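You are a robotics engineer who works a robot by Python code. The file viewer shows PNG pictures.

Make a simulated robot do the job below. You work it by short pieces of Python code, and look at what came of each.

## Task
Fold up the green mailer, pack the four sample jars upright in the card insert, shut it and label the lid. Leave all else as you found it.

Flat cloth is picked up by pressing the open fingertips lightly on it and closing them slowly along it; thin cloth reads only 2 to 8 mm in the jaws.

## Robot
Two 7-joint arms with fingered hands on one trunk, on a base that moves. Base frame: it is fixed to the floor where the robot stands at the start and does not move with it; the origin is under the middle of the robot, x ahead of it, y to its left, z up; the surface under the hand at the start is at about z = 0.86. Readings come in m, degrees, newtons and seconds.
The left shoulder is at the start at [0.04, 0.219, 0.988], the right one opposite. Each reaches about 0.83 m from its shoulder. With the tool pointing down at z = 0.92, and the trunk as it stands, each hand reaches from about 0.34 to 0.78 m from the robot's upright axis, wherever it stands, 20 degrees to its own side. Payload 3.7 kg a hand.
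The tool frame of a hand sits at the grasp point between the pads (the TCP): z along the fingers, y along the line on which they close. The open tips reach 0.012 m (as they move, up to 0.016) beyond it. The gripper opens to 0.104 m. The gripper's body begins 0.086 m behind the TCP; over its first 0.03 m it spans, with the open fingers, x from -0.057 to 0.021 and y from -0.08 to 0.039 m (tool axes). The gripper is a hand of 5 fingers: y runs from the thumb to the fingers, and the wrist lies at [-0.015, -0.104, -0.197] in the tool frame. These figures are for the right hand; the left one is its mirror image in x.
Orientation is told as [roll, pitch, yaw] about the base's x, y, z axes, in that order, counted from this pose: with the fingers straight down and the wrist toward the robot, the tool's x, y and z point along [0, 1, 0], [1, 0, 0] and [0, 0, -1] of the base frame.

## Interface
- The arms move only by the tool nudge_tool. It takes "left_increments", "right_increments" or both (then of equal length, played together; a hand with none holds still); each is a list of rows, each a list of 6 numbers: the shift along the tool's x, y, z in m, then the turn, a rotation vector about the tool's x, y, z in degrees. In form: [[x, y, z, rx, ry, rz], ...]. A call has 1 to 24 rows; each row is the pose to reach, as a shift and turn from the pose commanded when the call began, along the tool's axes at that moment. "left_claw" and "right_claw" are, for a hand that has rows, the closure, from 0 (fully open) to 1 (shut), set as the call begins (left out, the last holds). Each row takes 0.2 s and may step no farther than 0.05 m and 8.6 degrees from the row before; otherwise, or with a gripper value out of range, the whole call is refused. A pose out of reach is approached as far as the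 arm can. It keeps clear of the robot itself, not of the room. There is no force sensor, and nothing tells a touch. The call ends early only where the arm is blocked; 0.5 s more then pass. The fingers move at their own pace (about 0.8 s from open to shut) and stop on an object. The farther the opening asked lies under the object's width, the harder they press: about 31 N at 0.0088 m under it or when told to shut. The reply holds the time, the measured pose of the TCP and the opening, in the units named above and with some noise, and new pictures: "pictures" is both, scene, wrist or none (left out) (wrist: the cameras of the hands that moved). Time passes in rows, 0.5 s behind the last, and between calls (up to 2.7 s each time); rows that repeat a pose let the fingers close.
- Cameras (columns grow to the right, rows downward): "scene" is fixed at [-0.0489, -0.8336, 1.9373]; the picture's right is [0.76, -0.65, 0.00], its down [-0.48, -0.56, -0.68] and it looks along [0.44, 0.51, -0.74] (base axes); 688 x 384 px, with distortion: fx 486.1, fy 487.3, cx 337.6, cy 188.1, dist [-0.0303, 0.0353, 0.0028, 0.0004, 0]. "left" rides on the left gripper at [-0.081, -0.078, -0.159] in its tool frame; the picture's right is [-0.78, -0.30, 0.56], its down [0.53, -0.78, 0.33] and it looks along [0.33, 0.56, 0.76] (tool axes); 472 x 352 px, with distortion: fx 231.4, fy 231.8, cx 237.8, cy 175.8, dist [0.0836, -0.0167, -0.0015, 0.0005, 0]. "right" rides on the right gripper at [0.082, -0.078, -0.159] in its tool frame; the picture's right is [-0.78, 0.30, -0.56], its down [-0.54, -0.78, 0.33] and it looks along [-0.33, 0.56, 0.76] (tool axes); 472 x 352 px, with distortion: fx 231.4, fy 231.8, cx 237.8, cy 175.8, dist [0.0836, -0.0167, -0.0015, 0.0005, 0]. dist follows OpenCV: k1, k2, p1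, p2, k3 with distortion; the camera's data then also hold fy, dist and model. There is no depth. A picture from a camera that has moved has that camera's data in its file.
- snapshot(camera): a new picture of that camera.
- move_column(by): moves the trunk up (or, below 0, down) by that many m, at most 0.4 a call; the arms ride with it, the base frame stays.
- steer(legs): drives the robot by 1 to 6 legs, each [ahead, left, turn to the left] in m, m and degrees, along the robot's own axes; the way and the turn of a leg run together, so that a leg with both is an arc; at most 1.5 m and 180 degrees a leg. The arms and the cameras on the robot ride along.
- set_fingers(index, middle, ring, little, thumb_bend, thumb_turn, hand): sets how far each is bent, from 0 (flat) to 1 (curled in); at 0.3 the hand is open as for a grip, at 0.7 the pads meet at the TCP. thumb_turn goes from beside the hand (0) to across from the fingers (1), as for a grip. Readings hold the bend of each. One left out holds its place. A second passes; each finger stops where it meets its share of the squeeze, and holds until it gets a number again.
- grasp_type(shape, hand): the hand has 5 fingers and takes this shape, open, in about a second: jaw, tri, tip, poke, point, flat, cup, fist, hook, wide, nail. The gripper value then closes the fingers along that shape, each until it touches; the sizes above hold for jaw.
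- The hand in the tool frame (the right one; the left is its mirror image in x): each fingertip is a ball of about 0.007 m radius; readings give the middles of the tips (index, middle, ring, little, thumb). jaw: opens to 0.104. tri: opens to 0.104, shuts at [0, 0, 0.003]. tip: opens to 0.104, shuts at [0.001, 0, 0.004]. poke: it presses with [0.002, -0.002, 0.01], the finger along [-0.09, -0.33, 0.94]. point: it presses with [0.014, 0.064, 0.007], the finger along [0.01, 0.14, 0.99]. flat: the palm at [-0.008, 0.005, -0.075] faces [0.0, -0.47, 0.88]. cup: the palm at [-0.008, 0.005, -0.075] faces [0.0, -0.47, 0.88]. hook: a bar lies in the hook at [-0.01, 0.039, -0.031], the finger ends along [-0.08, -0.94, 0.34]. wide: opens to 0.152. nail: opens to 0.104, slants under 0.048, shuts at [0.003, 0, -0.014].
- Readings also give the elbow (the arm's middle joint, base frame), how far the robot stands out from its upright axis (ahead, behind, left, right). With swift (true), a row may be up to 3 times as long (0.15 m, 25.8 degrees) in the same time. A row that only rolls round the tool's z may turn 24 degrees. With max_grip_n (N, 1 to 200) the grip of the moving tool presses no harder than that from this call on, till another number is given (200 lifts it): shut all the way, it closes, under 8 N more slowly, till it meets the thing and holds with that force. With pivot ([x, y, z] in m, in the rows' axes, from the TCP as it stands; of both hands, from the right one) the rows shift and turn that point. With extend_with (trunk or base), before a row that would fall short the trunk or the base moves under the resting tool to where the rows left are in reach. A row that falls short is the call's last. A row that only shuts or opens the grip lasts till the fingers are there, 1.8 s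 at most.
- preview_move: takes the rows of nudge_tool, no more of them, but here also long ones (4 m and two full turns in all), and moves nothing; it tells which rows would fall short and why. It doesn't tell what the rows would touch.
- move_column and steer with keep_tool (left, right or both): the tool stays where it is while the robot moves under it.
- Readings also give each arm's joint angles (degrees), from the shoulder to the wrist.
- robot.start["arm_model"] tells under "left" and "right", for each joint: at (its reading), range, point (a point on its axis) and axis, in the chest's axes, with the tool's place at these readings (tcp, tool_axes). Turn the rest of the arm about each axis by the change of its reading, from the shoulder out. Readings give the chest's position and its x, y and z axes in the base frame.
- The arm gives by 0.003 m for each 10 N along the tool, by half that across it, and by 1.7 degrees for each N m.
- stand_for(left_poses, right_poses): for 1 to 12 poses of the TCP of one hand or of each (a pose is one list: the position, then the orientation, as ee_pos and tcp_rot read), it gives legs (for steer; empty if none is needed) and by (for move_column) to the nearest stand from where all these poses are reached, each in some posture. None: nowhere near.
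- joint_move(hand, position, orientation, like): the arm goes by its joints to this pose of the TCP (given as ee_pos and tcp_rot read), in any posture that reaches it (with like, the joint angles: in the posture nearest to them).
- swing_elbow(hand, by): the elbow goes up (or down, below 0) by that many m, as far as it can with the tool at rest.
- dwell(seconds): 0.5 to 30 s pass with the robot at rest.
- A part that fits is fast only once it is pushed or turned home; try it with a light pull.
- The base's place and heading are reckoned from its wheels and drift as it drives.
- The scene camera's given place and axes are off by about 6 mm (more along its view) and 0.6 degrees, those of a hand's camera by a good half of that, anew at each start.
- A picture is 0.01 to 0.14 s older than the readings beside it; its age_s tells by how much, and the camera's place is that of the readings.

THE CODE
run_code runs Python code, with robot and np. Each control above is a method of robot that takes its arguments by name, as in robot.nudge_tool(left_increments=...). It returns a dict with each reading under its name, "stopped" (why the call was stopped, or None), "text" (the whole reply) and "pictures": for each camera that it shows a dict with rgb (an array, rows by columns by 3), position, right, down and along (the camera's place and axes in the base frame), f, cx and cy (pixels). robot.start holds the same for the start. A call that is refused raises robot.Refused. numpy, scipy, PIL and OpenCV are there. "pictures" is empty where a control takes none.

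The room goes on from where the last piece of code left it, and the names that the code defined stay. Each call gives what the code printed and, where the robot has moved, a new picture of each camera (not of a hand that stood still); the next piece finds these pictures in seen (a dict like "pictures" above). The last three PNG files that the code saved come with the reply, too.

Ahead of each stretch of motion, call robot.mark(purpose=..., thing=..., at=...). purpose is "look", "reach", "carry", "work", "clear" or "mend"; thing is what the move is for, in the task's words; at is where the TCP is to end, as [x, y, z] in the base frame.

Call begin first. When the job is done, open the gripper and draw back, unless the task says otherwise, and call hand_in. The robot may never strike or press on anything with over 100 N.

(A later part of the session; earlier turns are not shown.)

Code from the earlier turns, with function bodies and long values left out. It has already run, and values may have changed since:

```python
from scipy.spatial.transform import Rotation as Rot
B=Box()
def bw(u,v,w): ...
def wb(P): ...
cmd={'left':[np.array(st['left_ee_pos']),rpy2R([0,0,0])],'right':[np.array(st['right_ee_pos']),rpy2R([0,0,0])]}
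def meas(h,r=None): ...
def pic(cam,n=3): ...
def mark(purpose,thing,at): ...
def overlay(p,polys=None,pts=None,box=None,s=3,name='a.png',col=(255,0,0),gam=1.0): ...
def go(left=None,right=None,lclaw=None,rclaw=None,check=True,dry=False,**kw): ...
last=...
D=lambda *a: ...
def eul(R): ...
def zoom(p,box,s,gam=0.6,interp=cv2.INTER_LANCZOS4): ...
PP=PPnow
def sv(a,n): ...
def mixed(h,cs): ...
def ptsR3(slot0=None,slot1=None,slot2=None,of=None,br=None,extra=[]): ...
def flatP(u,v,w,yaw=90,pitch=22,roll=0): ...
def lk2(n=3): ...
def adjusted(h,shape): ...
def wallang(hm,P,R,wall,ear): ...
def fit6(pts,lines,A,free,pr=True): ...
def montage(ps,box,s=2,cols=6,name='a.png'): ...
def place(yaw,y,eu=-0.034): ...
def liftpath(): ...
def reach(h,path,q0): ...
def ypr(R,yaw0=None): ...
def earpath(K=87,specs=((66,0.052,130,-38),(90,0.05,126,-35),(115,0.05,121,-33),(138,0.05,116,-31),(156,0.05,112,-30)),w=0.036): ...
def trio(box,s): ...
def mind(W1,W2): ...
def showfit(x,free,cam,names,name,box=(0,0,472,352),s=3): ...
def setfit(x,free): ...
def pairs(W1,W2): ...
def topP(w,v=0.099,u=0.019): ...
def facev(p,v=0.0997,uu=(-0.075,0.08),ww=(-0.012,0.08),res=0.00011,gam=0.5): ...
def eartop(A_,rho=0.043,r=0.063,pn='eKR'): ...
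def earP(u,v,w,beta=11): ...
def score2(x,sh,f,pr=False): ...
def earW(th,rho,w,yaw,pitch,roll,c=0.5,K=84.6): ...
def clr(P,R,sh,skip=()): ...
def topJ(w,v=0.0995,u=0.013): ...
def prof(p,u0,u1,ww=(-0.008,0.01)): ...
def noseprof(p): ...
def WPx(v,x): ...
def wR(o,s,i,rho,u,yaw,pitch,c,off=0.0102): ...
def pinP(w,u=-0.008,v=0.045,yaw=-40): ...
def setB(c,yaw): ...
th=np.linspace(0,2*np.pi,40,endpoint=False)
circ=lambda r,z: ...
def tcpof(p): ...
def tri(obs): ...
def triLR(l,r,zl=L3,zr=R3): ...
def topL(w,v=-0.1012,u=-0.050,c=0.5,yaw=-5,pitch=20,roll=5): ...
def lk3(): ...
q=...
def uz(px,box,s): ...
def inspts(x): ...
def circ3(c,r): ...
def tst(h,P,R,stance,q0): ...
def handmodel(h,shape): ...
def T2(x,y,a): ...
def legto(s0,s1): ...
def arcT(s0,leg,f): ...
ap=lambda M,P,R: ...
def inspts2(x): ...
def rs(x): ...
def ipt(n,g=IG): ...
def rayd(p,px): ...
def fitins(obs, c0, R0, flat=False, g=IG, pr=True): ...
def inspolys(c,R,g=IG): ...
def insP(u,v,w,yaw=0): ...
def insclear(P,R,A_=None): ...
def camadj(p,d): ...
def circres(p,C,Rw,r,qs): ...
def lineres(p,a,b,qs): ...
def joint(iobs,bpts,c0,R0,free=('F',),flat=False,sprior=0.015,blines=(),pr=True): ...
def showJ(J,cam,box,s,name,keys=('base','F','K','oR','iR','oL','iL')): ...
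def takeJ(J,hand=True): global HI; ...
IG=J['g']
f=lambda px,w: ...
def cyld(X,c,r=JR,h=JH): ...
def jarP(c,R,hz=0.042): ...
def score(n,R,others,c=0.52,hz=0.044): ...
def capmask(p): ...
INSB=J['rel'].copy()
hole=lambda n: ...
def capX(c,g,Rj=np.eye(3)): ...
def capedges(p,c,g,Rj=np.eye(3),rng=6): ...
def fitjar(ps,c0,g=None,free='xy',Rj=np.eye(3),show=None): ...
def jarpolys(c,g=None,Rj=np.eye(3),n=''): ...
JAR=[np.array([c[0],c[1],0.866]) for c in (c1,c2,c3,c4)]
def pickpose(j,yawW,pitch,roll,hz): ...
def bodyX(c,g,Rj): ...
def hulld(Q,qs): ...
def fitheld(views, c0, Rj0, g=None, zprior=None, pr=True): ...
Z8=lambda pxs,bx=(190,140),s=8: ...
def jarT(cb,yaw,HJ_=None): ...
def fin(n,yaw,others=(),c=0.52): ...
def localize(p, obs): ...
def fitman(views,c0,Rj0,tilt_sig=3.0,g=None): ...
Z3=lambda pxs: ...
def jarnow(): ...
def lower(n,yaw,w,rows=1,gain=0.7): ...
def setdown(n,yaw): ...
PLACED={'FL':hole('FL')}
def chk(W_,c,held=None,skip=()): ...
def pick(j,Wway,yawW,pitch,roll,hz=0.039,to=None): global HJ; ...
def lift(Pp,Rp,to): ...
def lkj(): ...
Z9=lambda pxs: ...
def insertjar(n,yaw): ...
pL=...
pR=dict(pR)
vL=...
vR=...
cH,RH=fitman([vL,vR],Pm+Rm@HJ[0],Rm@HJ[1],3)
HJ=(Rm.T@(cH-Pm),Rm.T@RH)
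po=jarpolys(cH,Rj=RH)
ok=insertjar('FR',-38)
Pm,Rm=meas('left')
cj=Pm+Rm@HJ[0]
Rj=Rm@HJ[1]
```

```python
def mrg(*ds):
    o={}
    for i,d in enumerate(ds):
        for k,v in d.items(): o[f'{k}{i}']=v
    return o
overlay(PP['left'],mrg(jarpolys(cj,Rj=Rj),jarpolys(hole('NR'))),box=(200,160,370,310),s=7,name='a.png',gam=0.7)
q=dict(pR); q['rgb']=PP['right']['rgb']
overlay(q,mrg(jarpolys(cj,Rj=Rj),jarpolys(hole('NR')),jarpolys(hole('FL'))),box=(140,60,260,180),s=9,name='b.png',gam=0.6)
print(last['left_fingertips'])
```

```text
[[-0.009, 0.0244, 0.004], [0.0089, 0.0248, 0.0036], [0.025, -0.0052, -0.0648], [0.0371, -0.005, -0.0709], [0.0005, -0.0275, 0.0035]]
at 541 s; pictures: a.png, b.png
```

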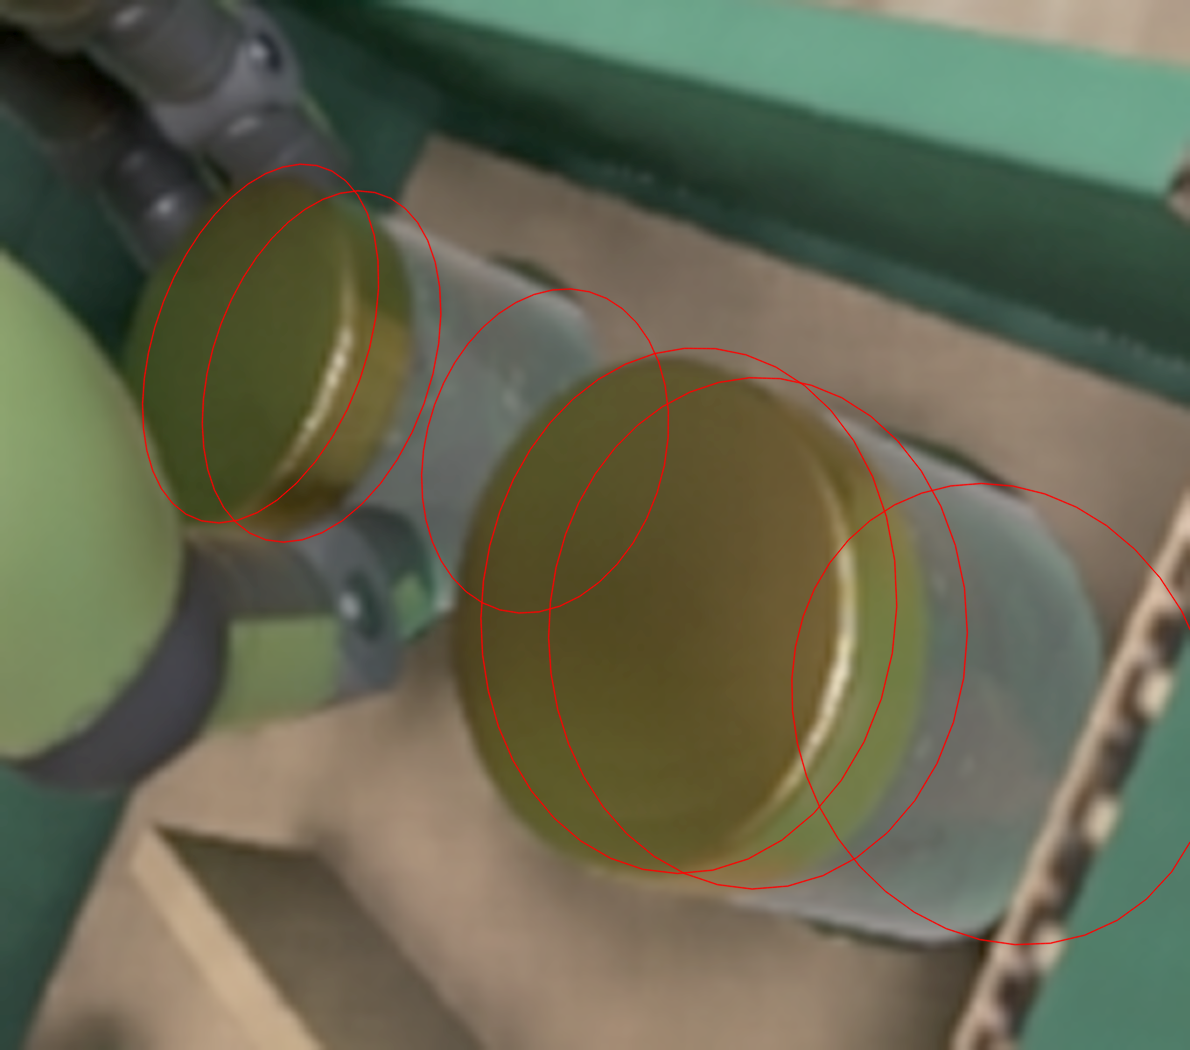

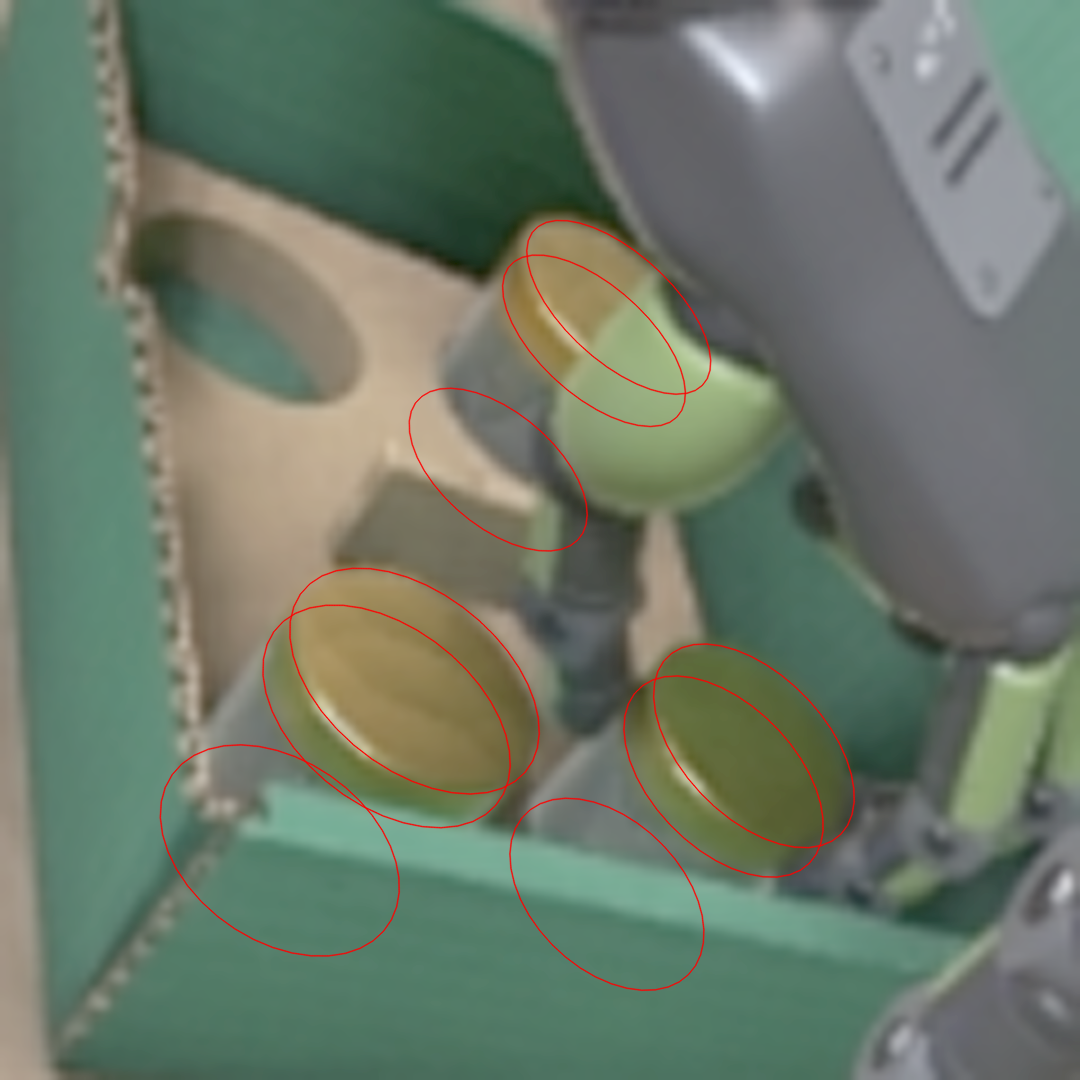

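```python
setdown('FR',-38)
PLACED['FR']=hole('FR')
lkj()
P0,R0=cmd['left']
Pp,Rp=pickpose(0,-45,0,10,0.041)
print(wb(Pp),eul(Rp),eul(R0))
def slerpR(Ra,Rb,t): return Ra@Rot.from_rotvec(t*Rot.from_matrix(Ra.T@Rb).as_rotvec()).as_matrix()
Wway=[(P0+[0,0,.024],R0,1),(P0+D(0,.008,.055),R0,1),(bw(-.008,.03,.115),slerpR(R0,Rp,0.3)),(bw(.005,.18,.116),slerpR(R0,Rp,0.7)),(bw(.07,.265,.116),Rp)]
chk(Wway+[(Pp+[-0.006,0.003,0.042],Rp,0.045)],0.54,skip=(1,2,3))
```

```text
left tcp [0.5474 0.0205 0.9078] box [ 0.0346 -0.0594  0.0467] err mm [0.8 0.2 0.6] deg [ 0.  -0.1  0.1] gap 0.0361 bend [0.58, 0.57, 1.0, 1.0, 0.55, 1.0] q [ 70  26 -74 108  26 -86  54]
  jar vs hole mm [0.6 0.5 2. ]
left tcp [0.5458 0.0227 0.905 ] box [ 0.0323 -0.058   0.0439] err mm [-1.6  1.5 -2.2] deg [ 0.1 -0.1  0.1] gap 0.0473 bend [0.53, 0.53, 1.0, 1.0, 0.51, 1.0] q [ 70  26 -74 108  25 -85  54]
[[-0.0092, 0.0289, 0.0046], [0.0098, 0.0296, 0.0031], [0.0248, -0.0043, -0.0645], [0.0371, -0.005, -0.0709], [-0.0006, -0.0329, 0.0031]]
[0.16212134 0.35370603 0.05195371] [-21.1  -0.   10. ] [-38.1  12.5  13.1]
4FR 8lid 22lid 36lid 50lid 37sL 31sL 36iL 42sL 48fL 40fL 40fL 51fL 65fL 59J1 35J1 24J1
('31 32 29 23 18 16 14 12 11 11 14 17 21 25 32 40 48', array([ 76,  78, -67,  95,  68, -66,  16]))
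at 543 s; pictures: scene, left, a.png, b.png, c.png
```

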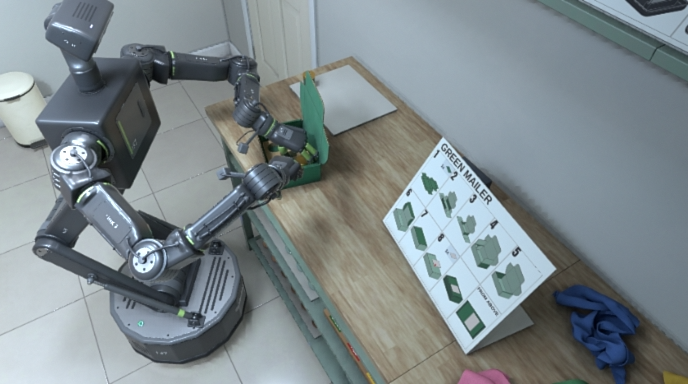

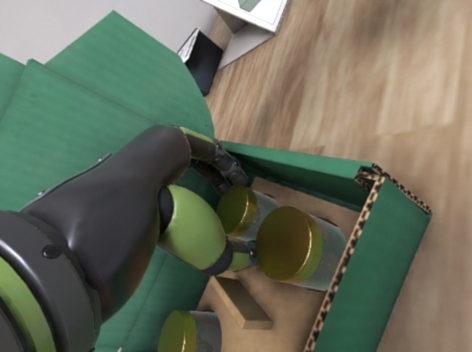

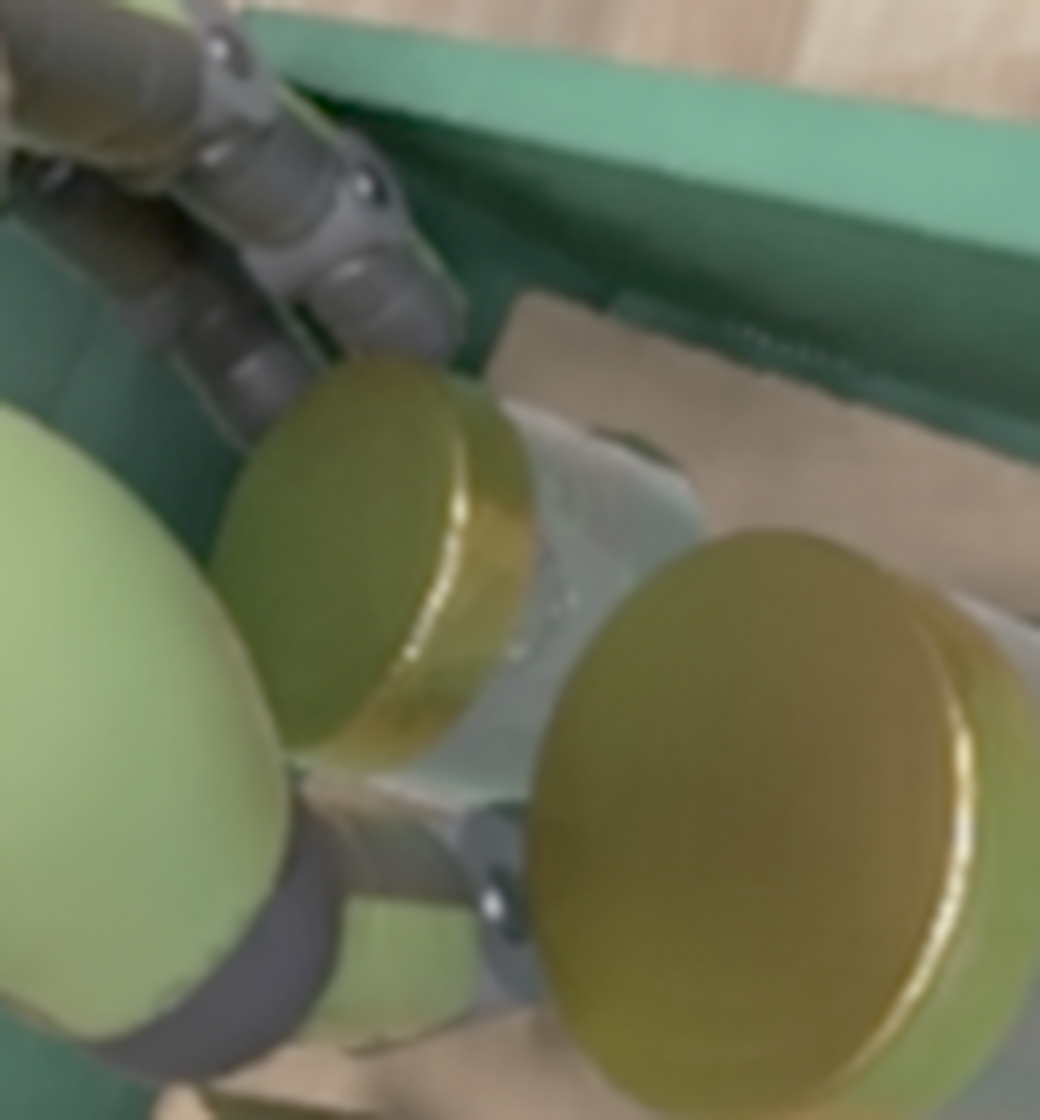

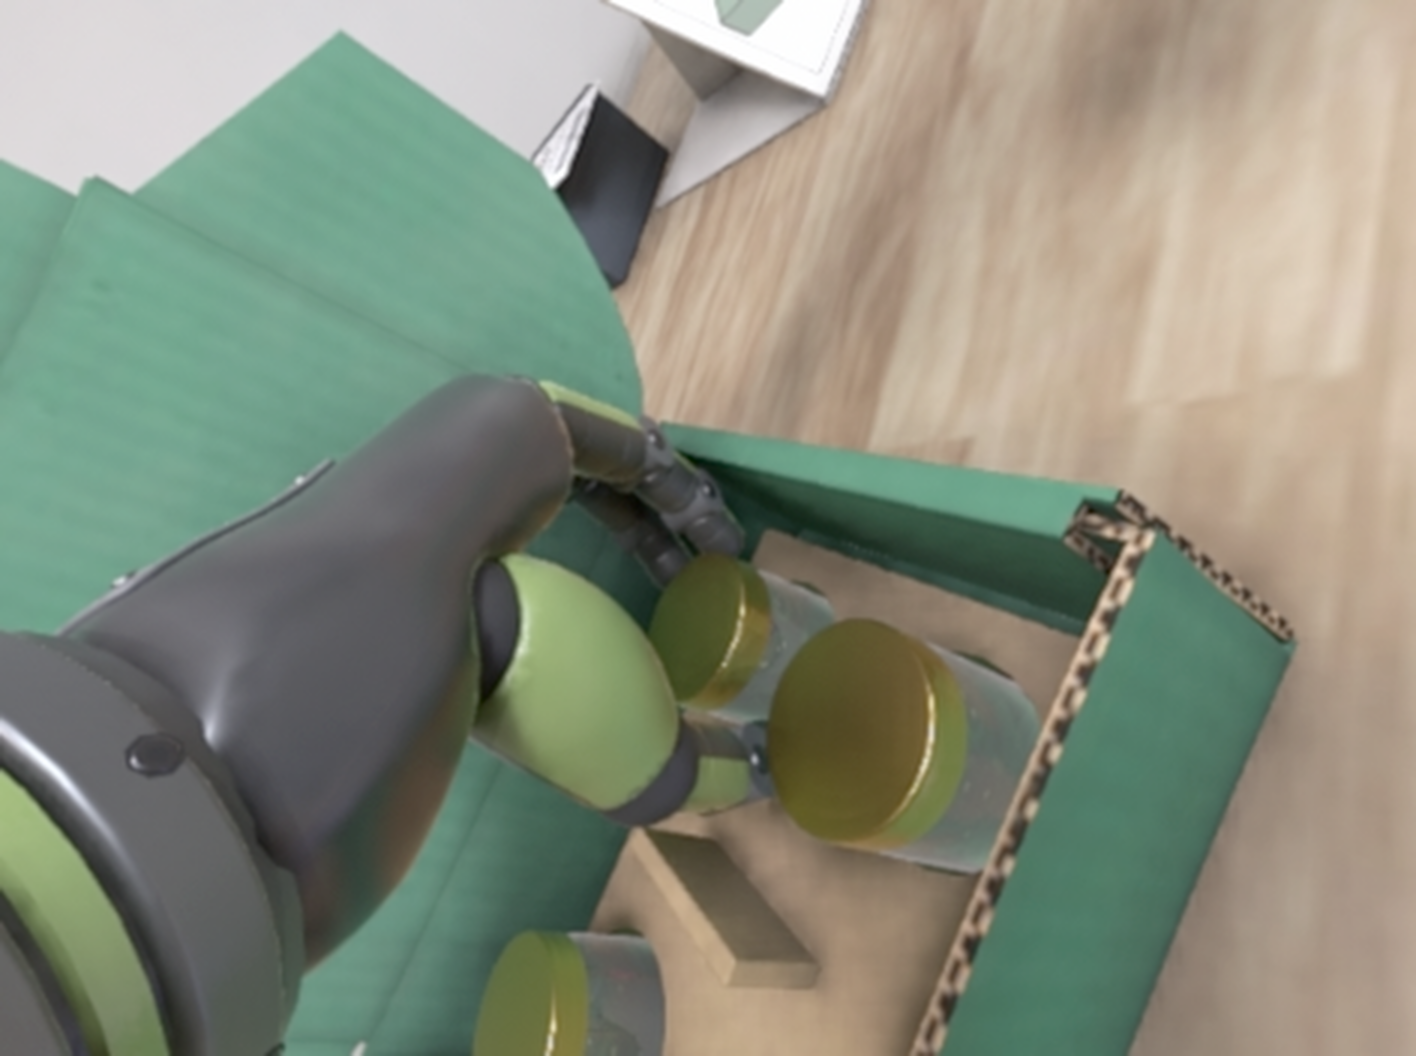

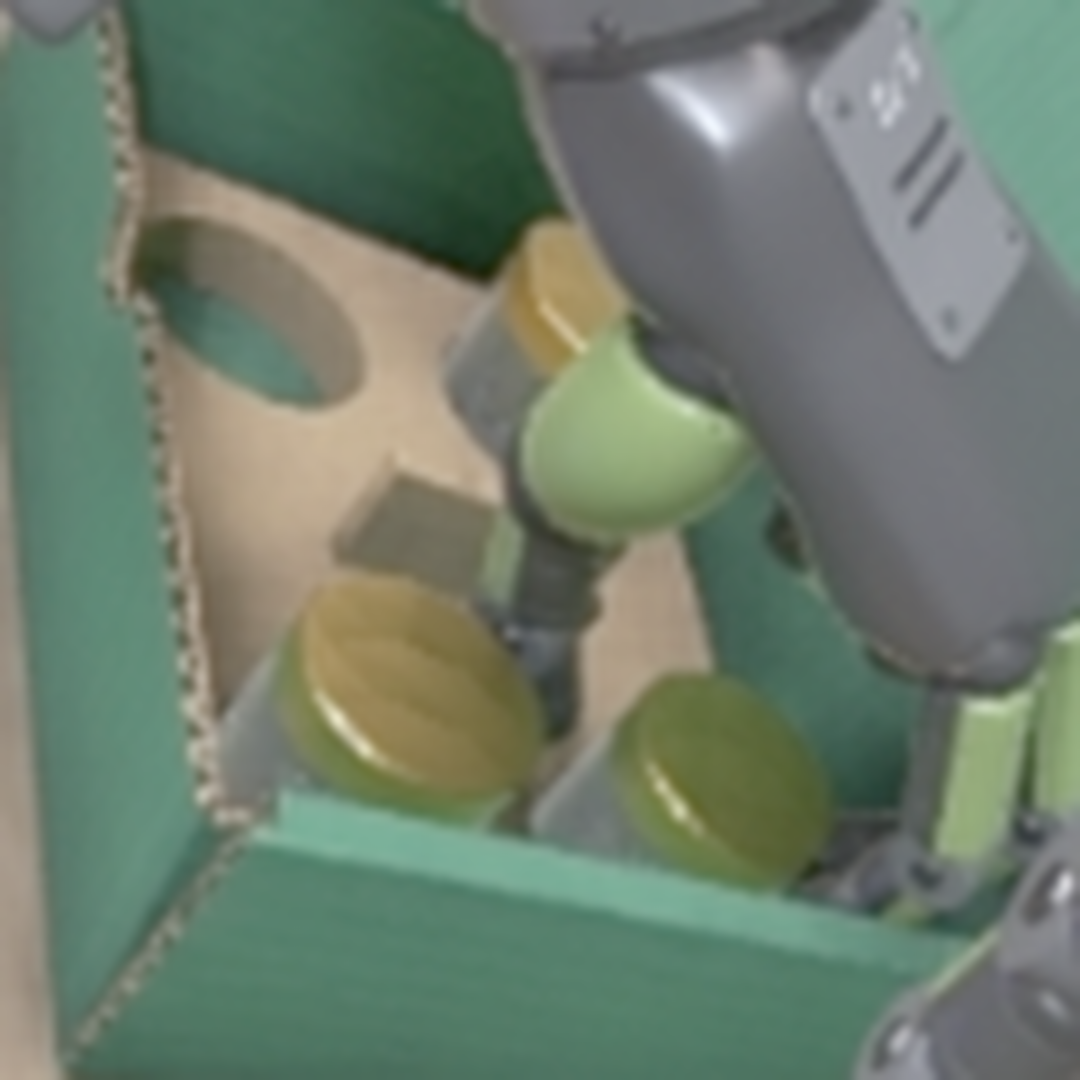

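```python
HJsave=HJ
for pitch in (-3,0,3,8):
  for roll in (5,10,15):
    Pp,Rp=pickpose(0,-45,pitch,roll,0.041)
    HJ=(Rp.T@(JAR[0]-Pp),Rp.T)
    print(pitch,roll,[ (y,fin('NL',y,('FL','NR','FR'),0.54)) for y in (-44,-48,-52)])
HJ=HJsave
```

```text
-3 5 [(-44, [(7.7, 'FL'), (10.6, 'F')]), (-48, [(9.8, 'FL'), (10.1, 'iL')]), (-52, [(8.5, 'iL'), (9.0, 'sL')])]
-3 10 [(-44, [(8.7, 'FL'), (8.9, 'F')]), (-48, [(10.3, 'F'), (10.6, 'FL')]), (-52, [(9.5, 'iL'), (10.1, 'sL')])]
-3 15 [(-44, [(7.2, 'F'), (9.1, 'FL')]), (-48, [(8.5, 'F'), (10.8, 'FL')]), (-52, [(9.9, 'F'), (10.5, 'iL')])]
0 5 [(-44, [(8.0, 'FL'), (9.3, 'F')]), (-48, [(9.3, 'iL'), (9.3, 'sL')]), (-52, [(7.6, 'iL'), (7.6, 'sL')])]
0 10 [(-44, [(7.6, 'F'), (8.9, 'FL')]), (-48, [(9.1, 'F'), (10.4, 'iL')]), (-52, [(8.7, 'iL'), (9.0, 'sL')])]
0 15 [(-44, [(5.9, 'F'), (9.1, 'FL')]), (-48, [(7.3, 'F'), (10.8, 'FL')]), (-52, [(8.6, 'F'), (9.7, 'iL')])]
3 5 [(-44, [(8.1, 'F'), (8.4, 'FL')]), (-48, [(8.3, 'iL'), (8.3, 'sL')]), (-52, [(6.5, 'iL'), (6.5, 'sL')])]
3 10 [(-44, [(6.4, 'F'), (9.0, 'FL')]), (-48, [(7.7, 'F'), (9.7, 'iL')]), (-52, [(7.9, 'iL'), (8.0, 'sL')])]
3 15 [(-44, [(4.3, 'F'), (9.2, 'FL')]), (-48, [(5.5, 'F'), (10.8, 'iL')]), (-52, [(6.8, 'F'), (9.0, 'iL')])]
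8 5 [(-44, [(5.4, 'F'), (8.4, 'iL')]), (-48, [(6.4, 'iL'), (6.4, 'sL')]), (-52, [(4.5, 'iL'), (4.5, 'sL')])]
8 10 [(-44, [(3.3, 'F'), (9.2, 'FL')]), (-48, [(4.9, 'F'), (8.3, 'iL')]), (-52, [(6.2, 'iL'), (6.2, 'sL')])]
8 15 [(-44, [(1.2, 'F'), (9.4, 'FL')]), (-48, [(2.6, 'F'), (9.8, 'iL')]), (-52, [(4.2, 'F'), (7.8, 'iL')])]
at 543 s; pictures: none, as the robot has not moved
```

```python
P0,R0=cmd['left']
Pp,Rp=pickpose(0,-45,0,9,0.041)
Wway=[(P0+D(-.001,.001,.024),R0,1),(P0+D(-.002,.008,.055),R0,1),(bw(-.008,.03,.115),slerpR(R0,Rp,0.3)),(bw(.005,.18,.116),slerpR(R0,Rp,0.7)),(bw(.07,.265,.116),Rp)]
Pp,Rp=pick(0,Wway,-45,0,9,0.041)
sv(zoom(PP['left'],(0,0,472,352),3,0.7),'b.png')
```

```text
left tcp [0.8278 0.3504 0.951 ] box [0.1572 0.3559 0.0899] err mm [ 1.8  1.8 -4.1] deg [-0.1 -0.2 -0.1] gap 0.0473 bend [0.52, 0.51, 0.95, 0.96, 0.52, 1.0] q [ 62  76 -51  95  67 -69  14]
jar [0.835  0.3466 0.866 ] {'r': 0.022, 'h': 0.051, 'ch': 0.0107, 'rb': 0.022} n [76] rms 0.41
left tcp [0.8336 0.3448 0.9119] box [0.1648 0.3531 0.0508] err mm [-0.1 -1.  -1.2] deg [-0.1 -0.3 -0.1] gap 0.0631 bend [0.46, 0.46, 0.95, 0.96, 0.45, 1.0] q [ 60  76 -54  93  65 -62  15]
left tcp [0.8343 0.3454 0.9122] box [0.1652 0.3539 0.0511] err mm [ 0.3 -0.2 -0.9] deg [-0.2 -0.2 -0.1] gap 0.0371 bend [0.58, 0.58, 0.96, 0.97, 0.53, 1.0] q [ 60  76 -55  93  65 -62  15]
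[[-0.0088, 0.0236, 0.0037], [0.0075, 0.0229, 0.0035], [0.0246, -0.0073, -0.0574], [0.0365, -0.0078, -0.0637], [0.0002, -0.0289, 0.0033]]
jar [0.8329 0.3464 0.866 ] {'r': 0.022, 'h': 0.051, 'ch': 0.0107, 'rb': 0.022} n [64] rms 0.52
at 551 s; pictures: scene, left, a.png, b.png
```

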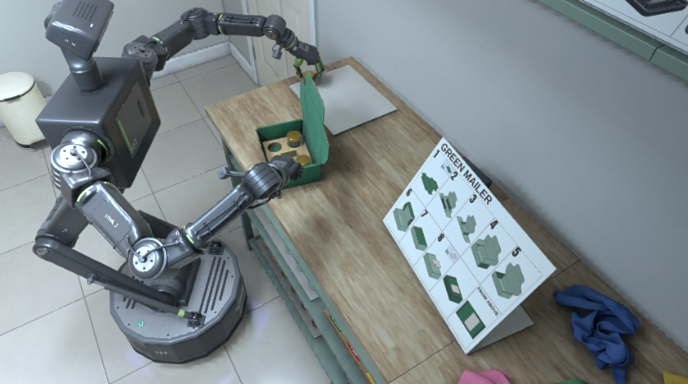

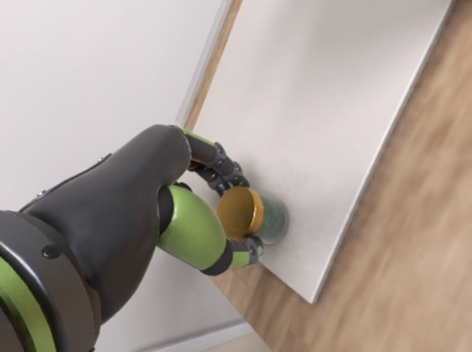

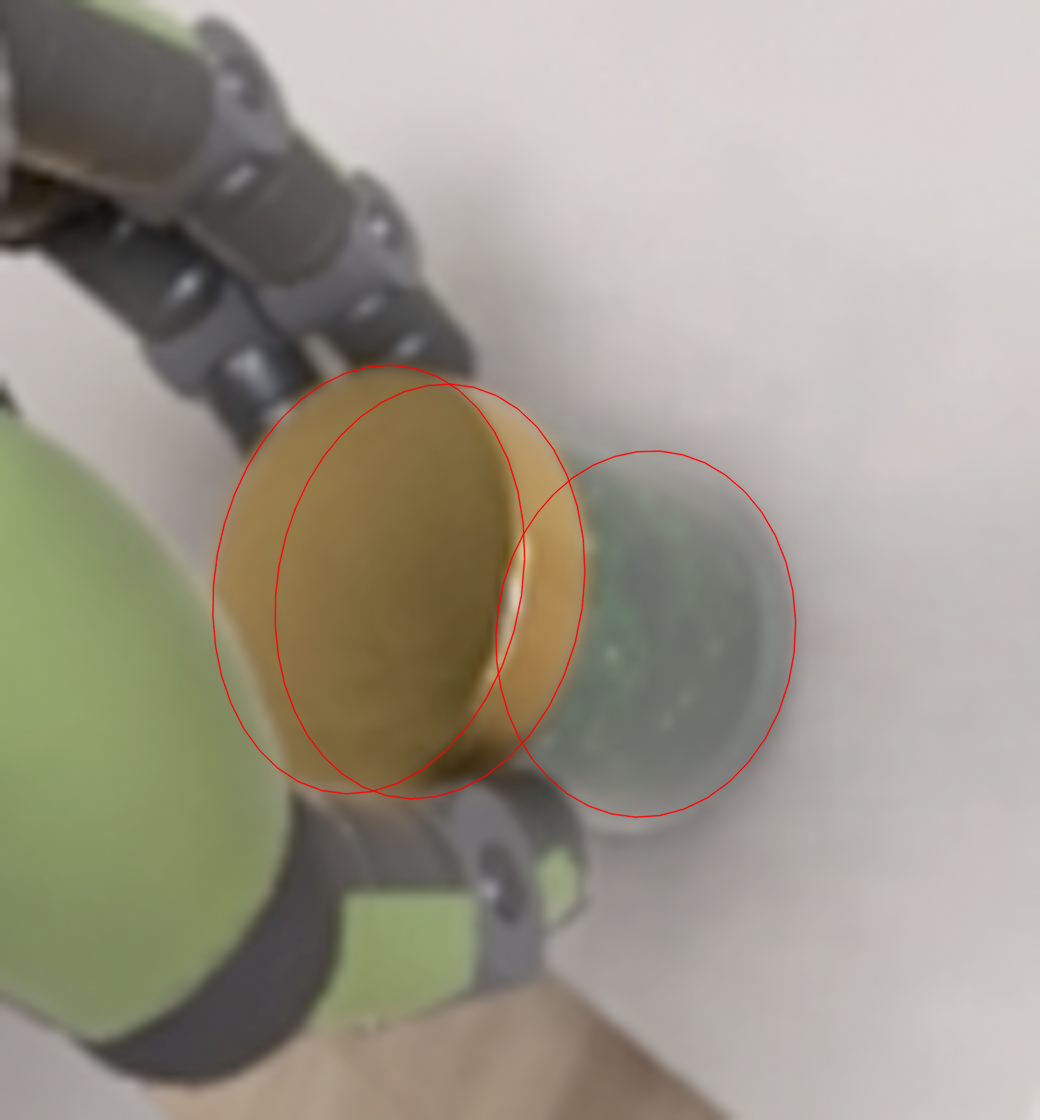

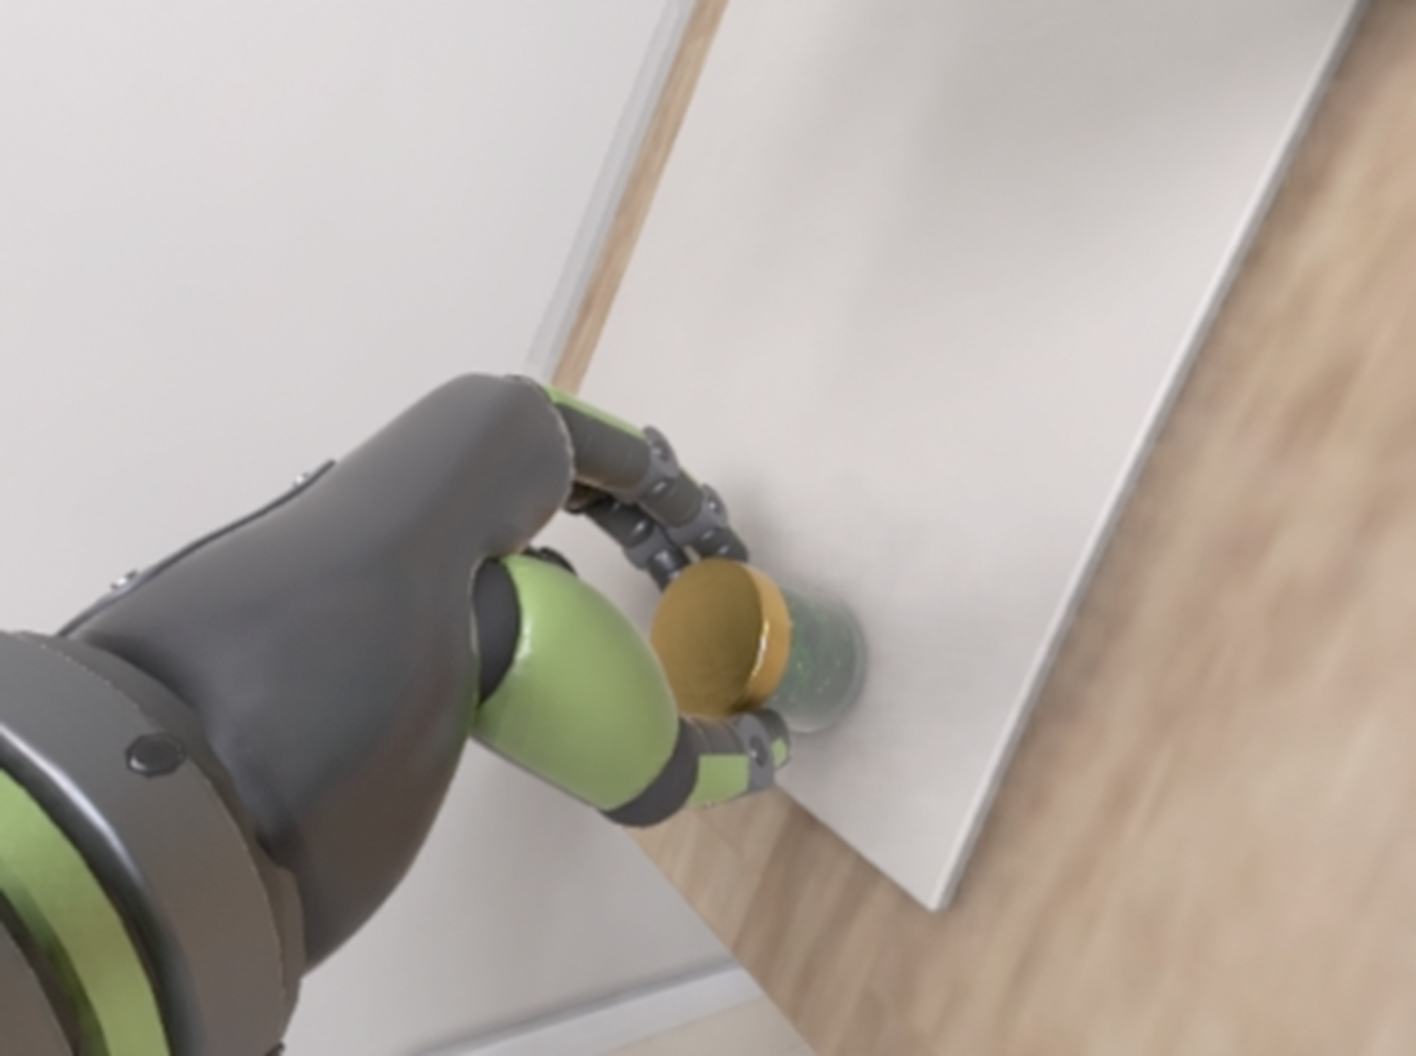

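```python
PP['right']=pic('right',8)
q=dict(pR); q['rgb']=PP['right']['rgb']
ring=lambda n:hole(n)+[0,0,IG['t']]+np.c_[IG['r']*np.cos(th),IG['r']*np.sin(th),0*th]
overlay(q,mrg(jarpolys(hole('FR')),jarpolys(hole('NR')),jarpolys(hole('FL')),{'h':ring('NL')}),box=(140,60,260,180),s=9,name='b.png',gam=0.6)
sv(zoom(PP['right'],(140,60,260,180),9,0.6),'c.png')
P1=Pp+[-0.02,0,0.082]
cmd_save=[c.copy() for c in cmd['left']]
Wc=[(Pp+[0,0,0.012],Rp,1),(Pp+[-0.002,0,0.045],Rp,1),(Pp+[-0.02,0.0,0.082],Rp,1),jarT(bw(.06,.26,.090),-28),jarT(bw(-.015,.17,.090),-38),jarT(hole('NL')+[0,0,.088],-48),(*jarT(hole('NL')+[0,0,.024],-48),0.035)]
chk(Wc,0.65,held=HJ,skip=(0,1,2,3))
```

```text
120fL 132fL 153fL 133fL 107fL 85fL 66fL 51fL 48fL 53fL 45sL 24sL 20sL 20sL 29sL 21iL 16FL
('50 46 40 40 36 30 25 22 18 15 12 13 14 16 19 17 17', array([ 88,  50, -85, 127,  57, -75,  50]))
at 551 s; pictures: b.png, c.png
```

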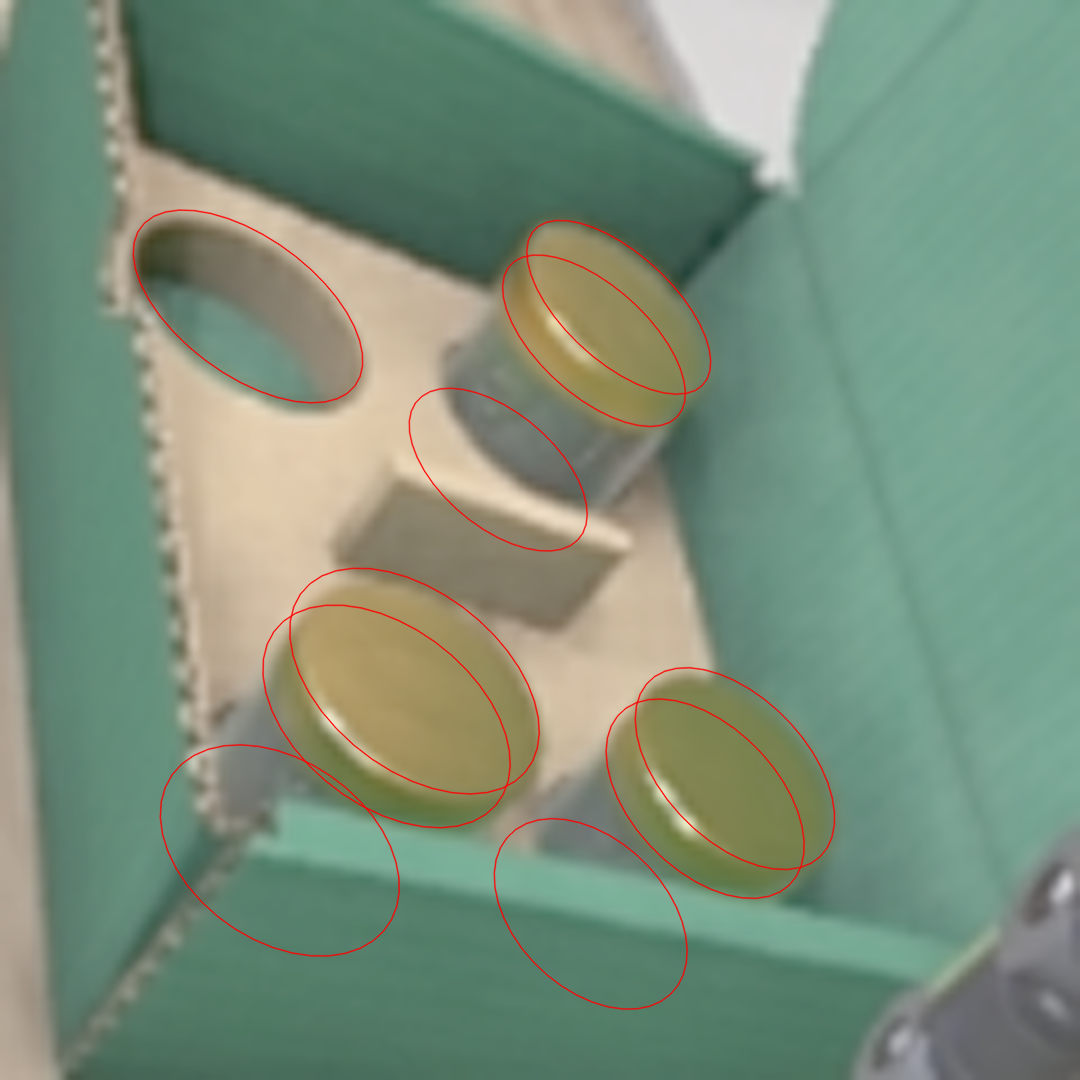

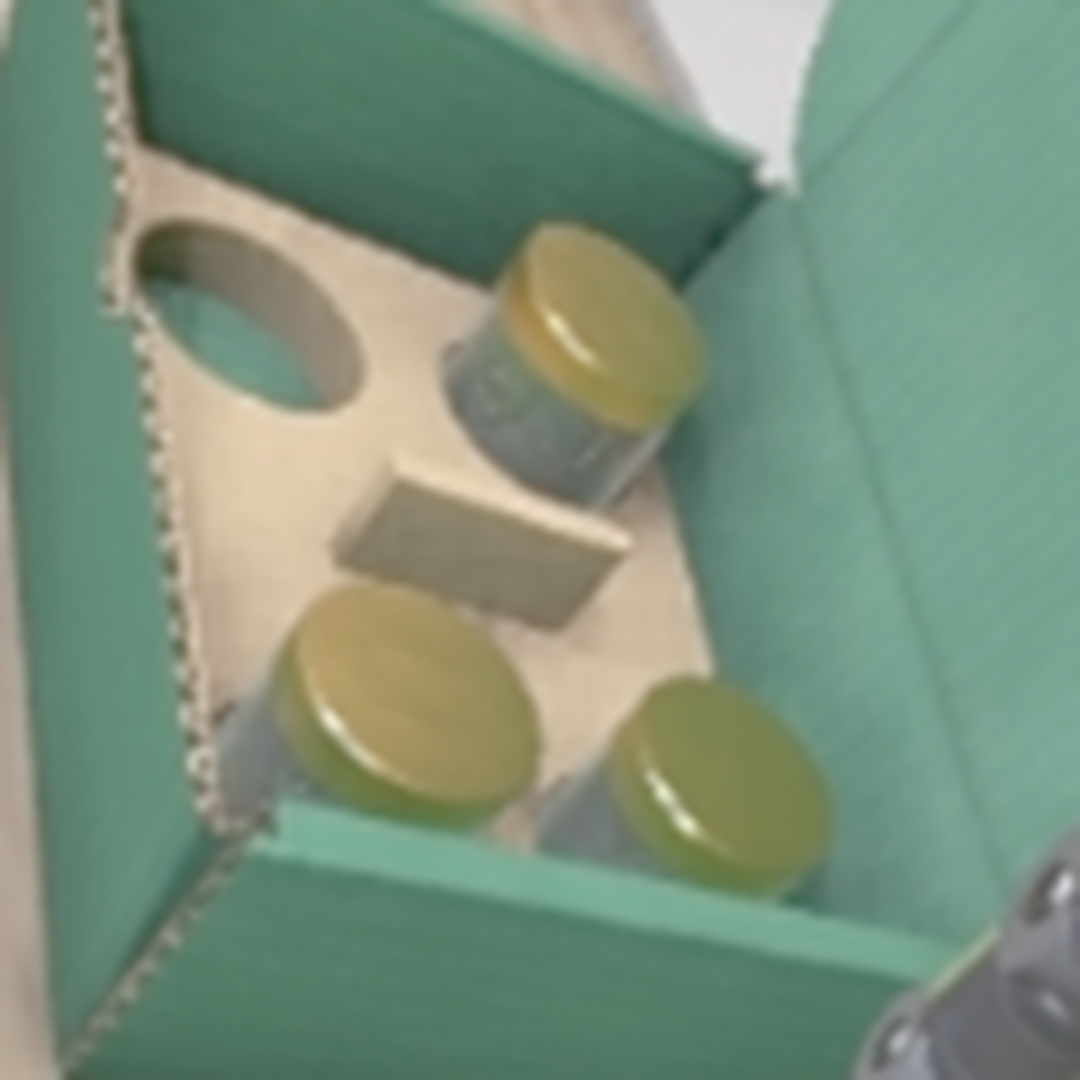

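```python
print(B, INSB)
dB=D(0.0003,-0.002,0)
mark('carry','sample jar',hole('NL')+[0,0,0.045])
Wc=[(Pp+[0,0,0.012],Rp,1),(Pp+[-0.002,0,0.045],Rp,1),(Pp+[-0.02,0.0,0.082],Rp,1),jarT(bw(.06,.26,.090),-28),jarT(bw(-.015,.17,.090),-38),jarT(hole('NL')+dB+[0,0,.088],-48),(*jarT(hole('NL')+dB+[0,0,.026],-48),0.035)]
go(left=Wc); print(last['left_fingertips'])
lkj()
```

```text
<Box object at 0x7fa8924fd160> [ 1.67379366e-03 -1.33453992e-03  4.23631503e-05]
left tcp [0.5351 0.1499 0.9316] box [-0.0291  0.0539  0.0705] err mm [-0.2 -0.1 -1.7] deg [ 0.   0.1 -0.1] gap 0.0347 bend [0.58, 0.59, 1.0, 1.0, 0.55, 1.0] q [ 69  46 -63 127  52 -87  42]
[[-0.0089, 0.022, 0.0039], [0.0086, 0.0221, 0.0039], [0.0248, -0.004, -0.0653], [0.0366, -0.0054, -0.0702], [-0.0001, -0.028, 0.0021]]
at 555 s; pictures: scene, left, a.png, b.png, c.png
```

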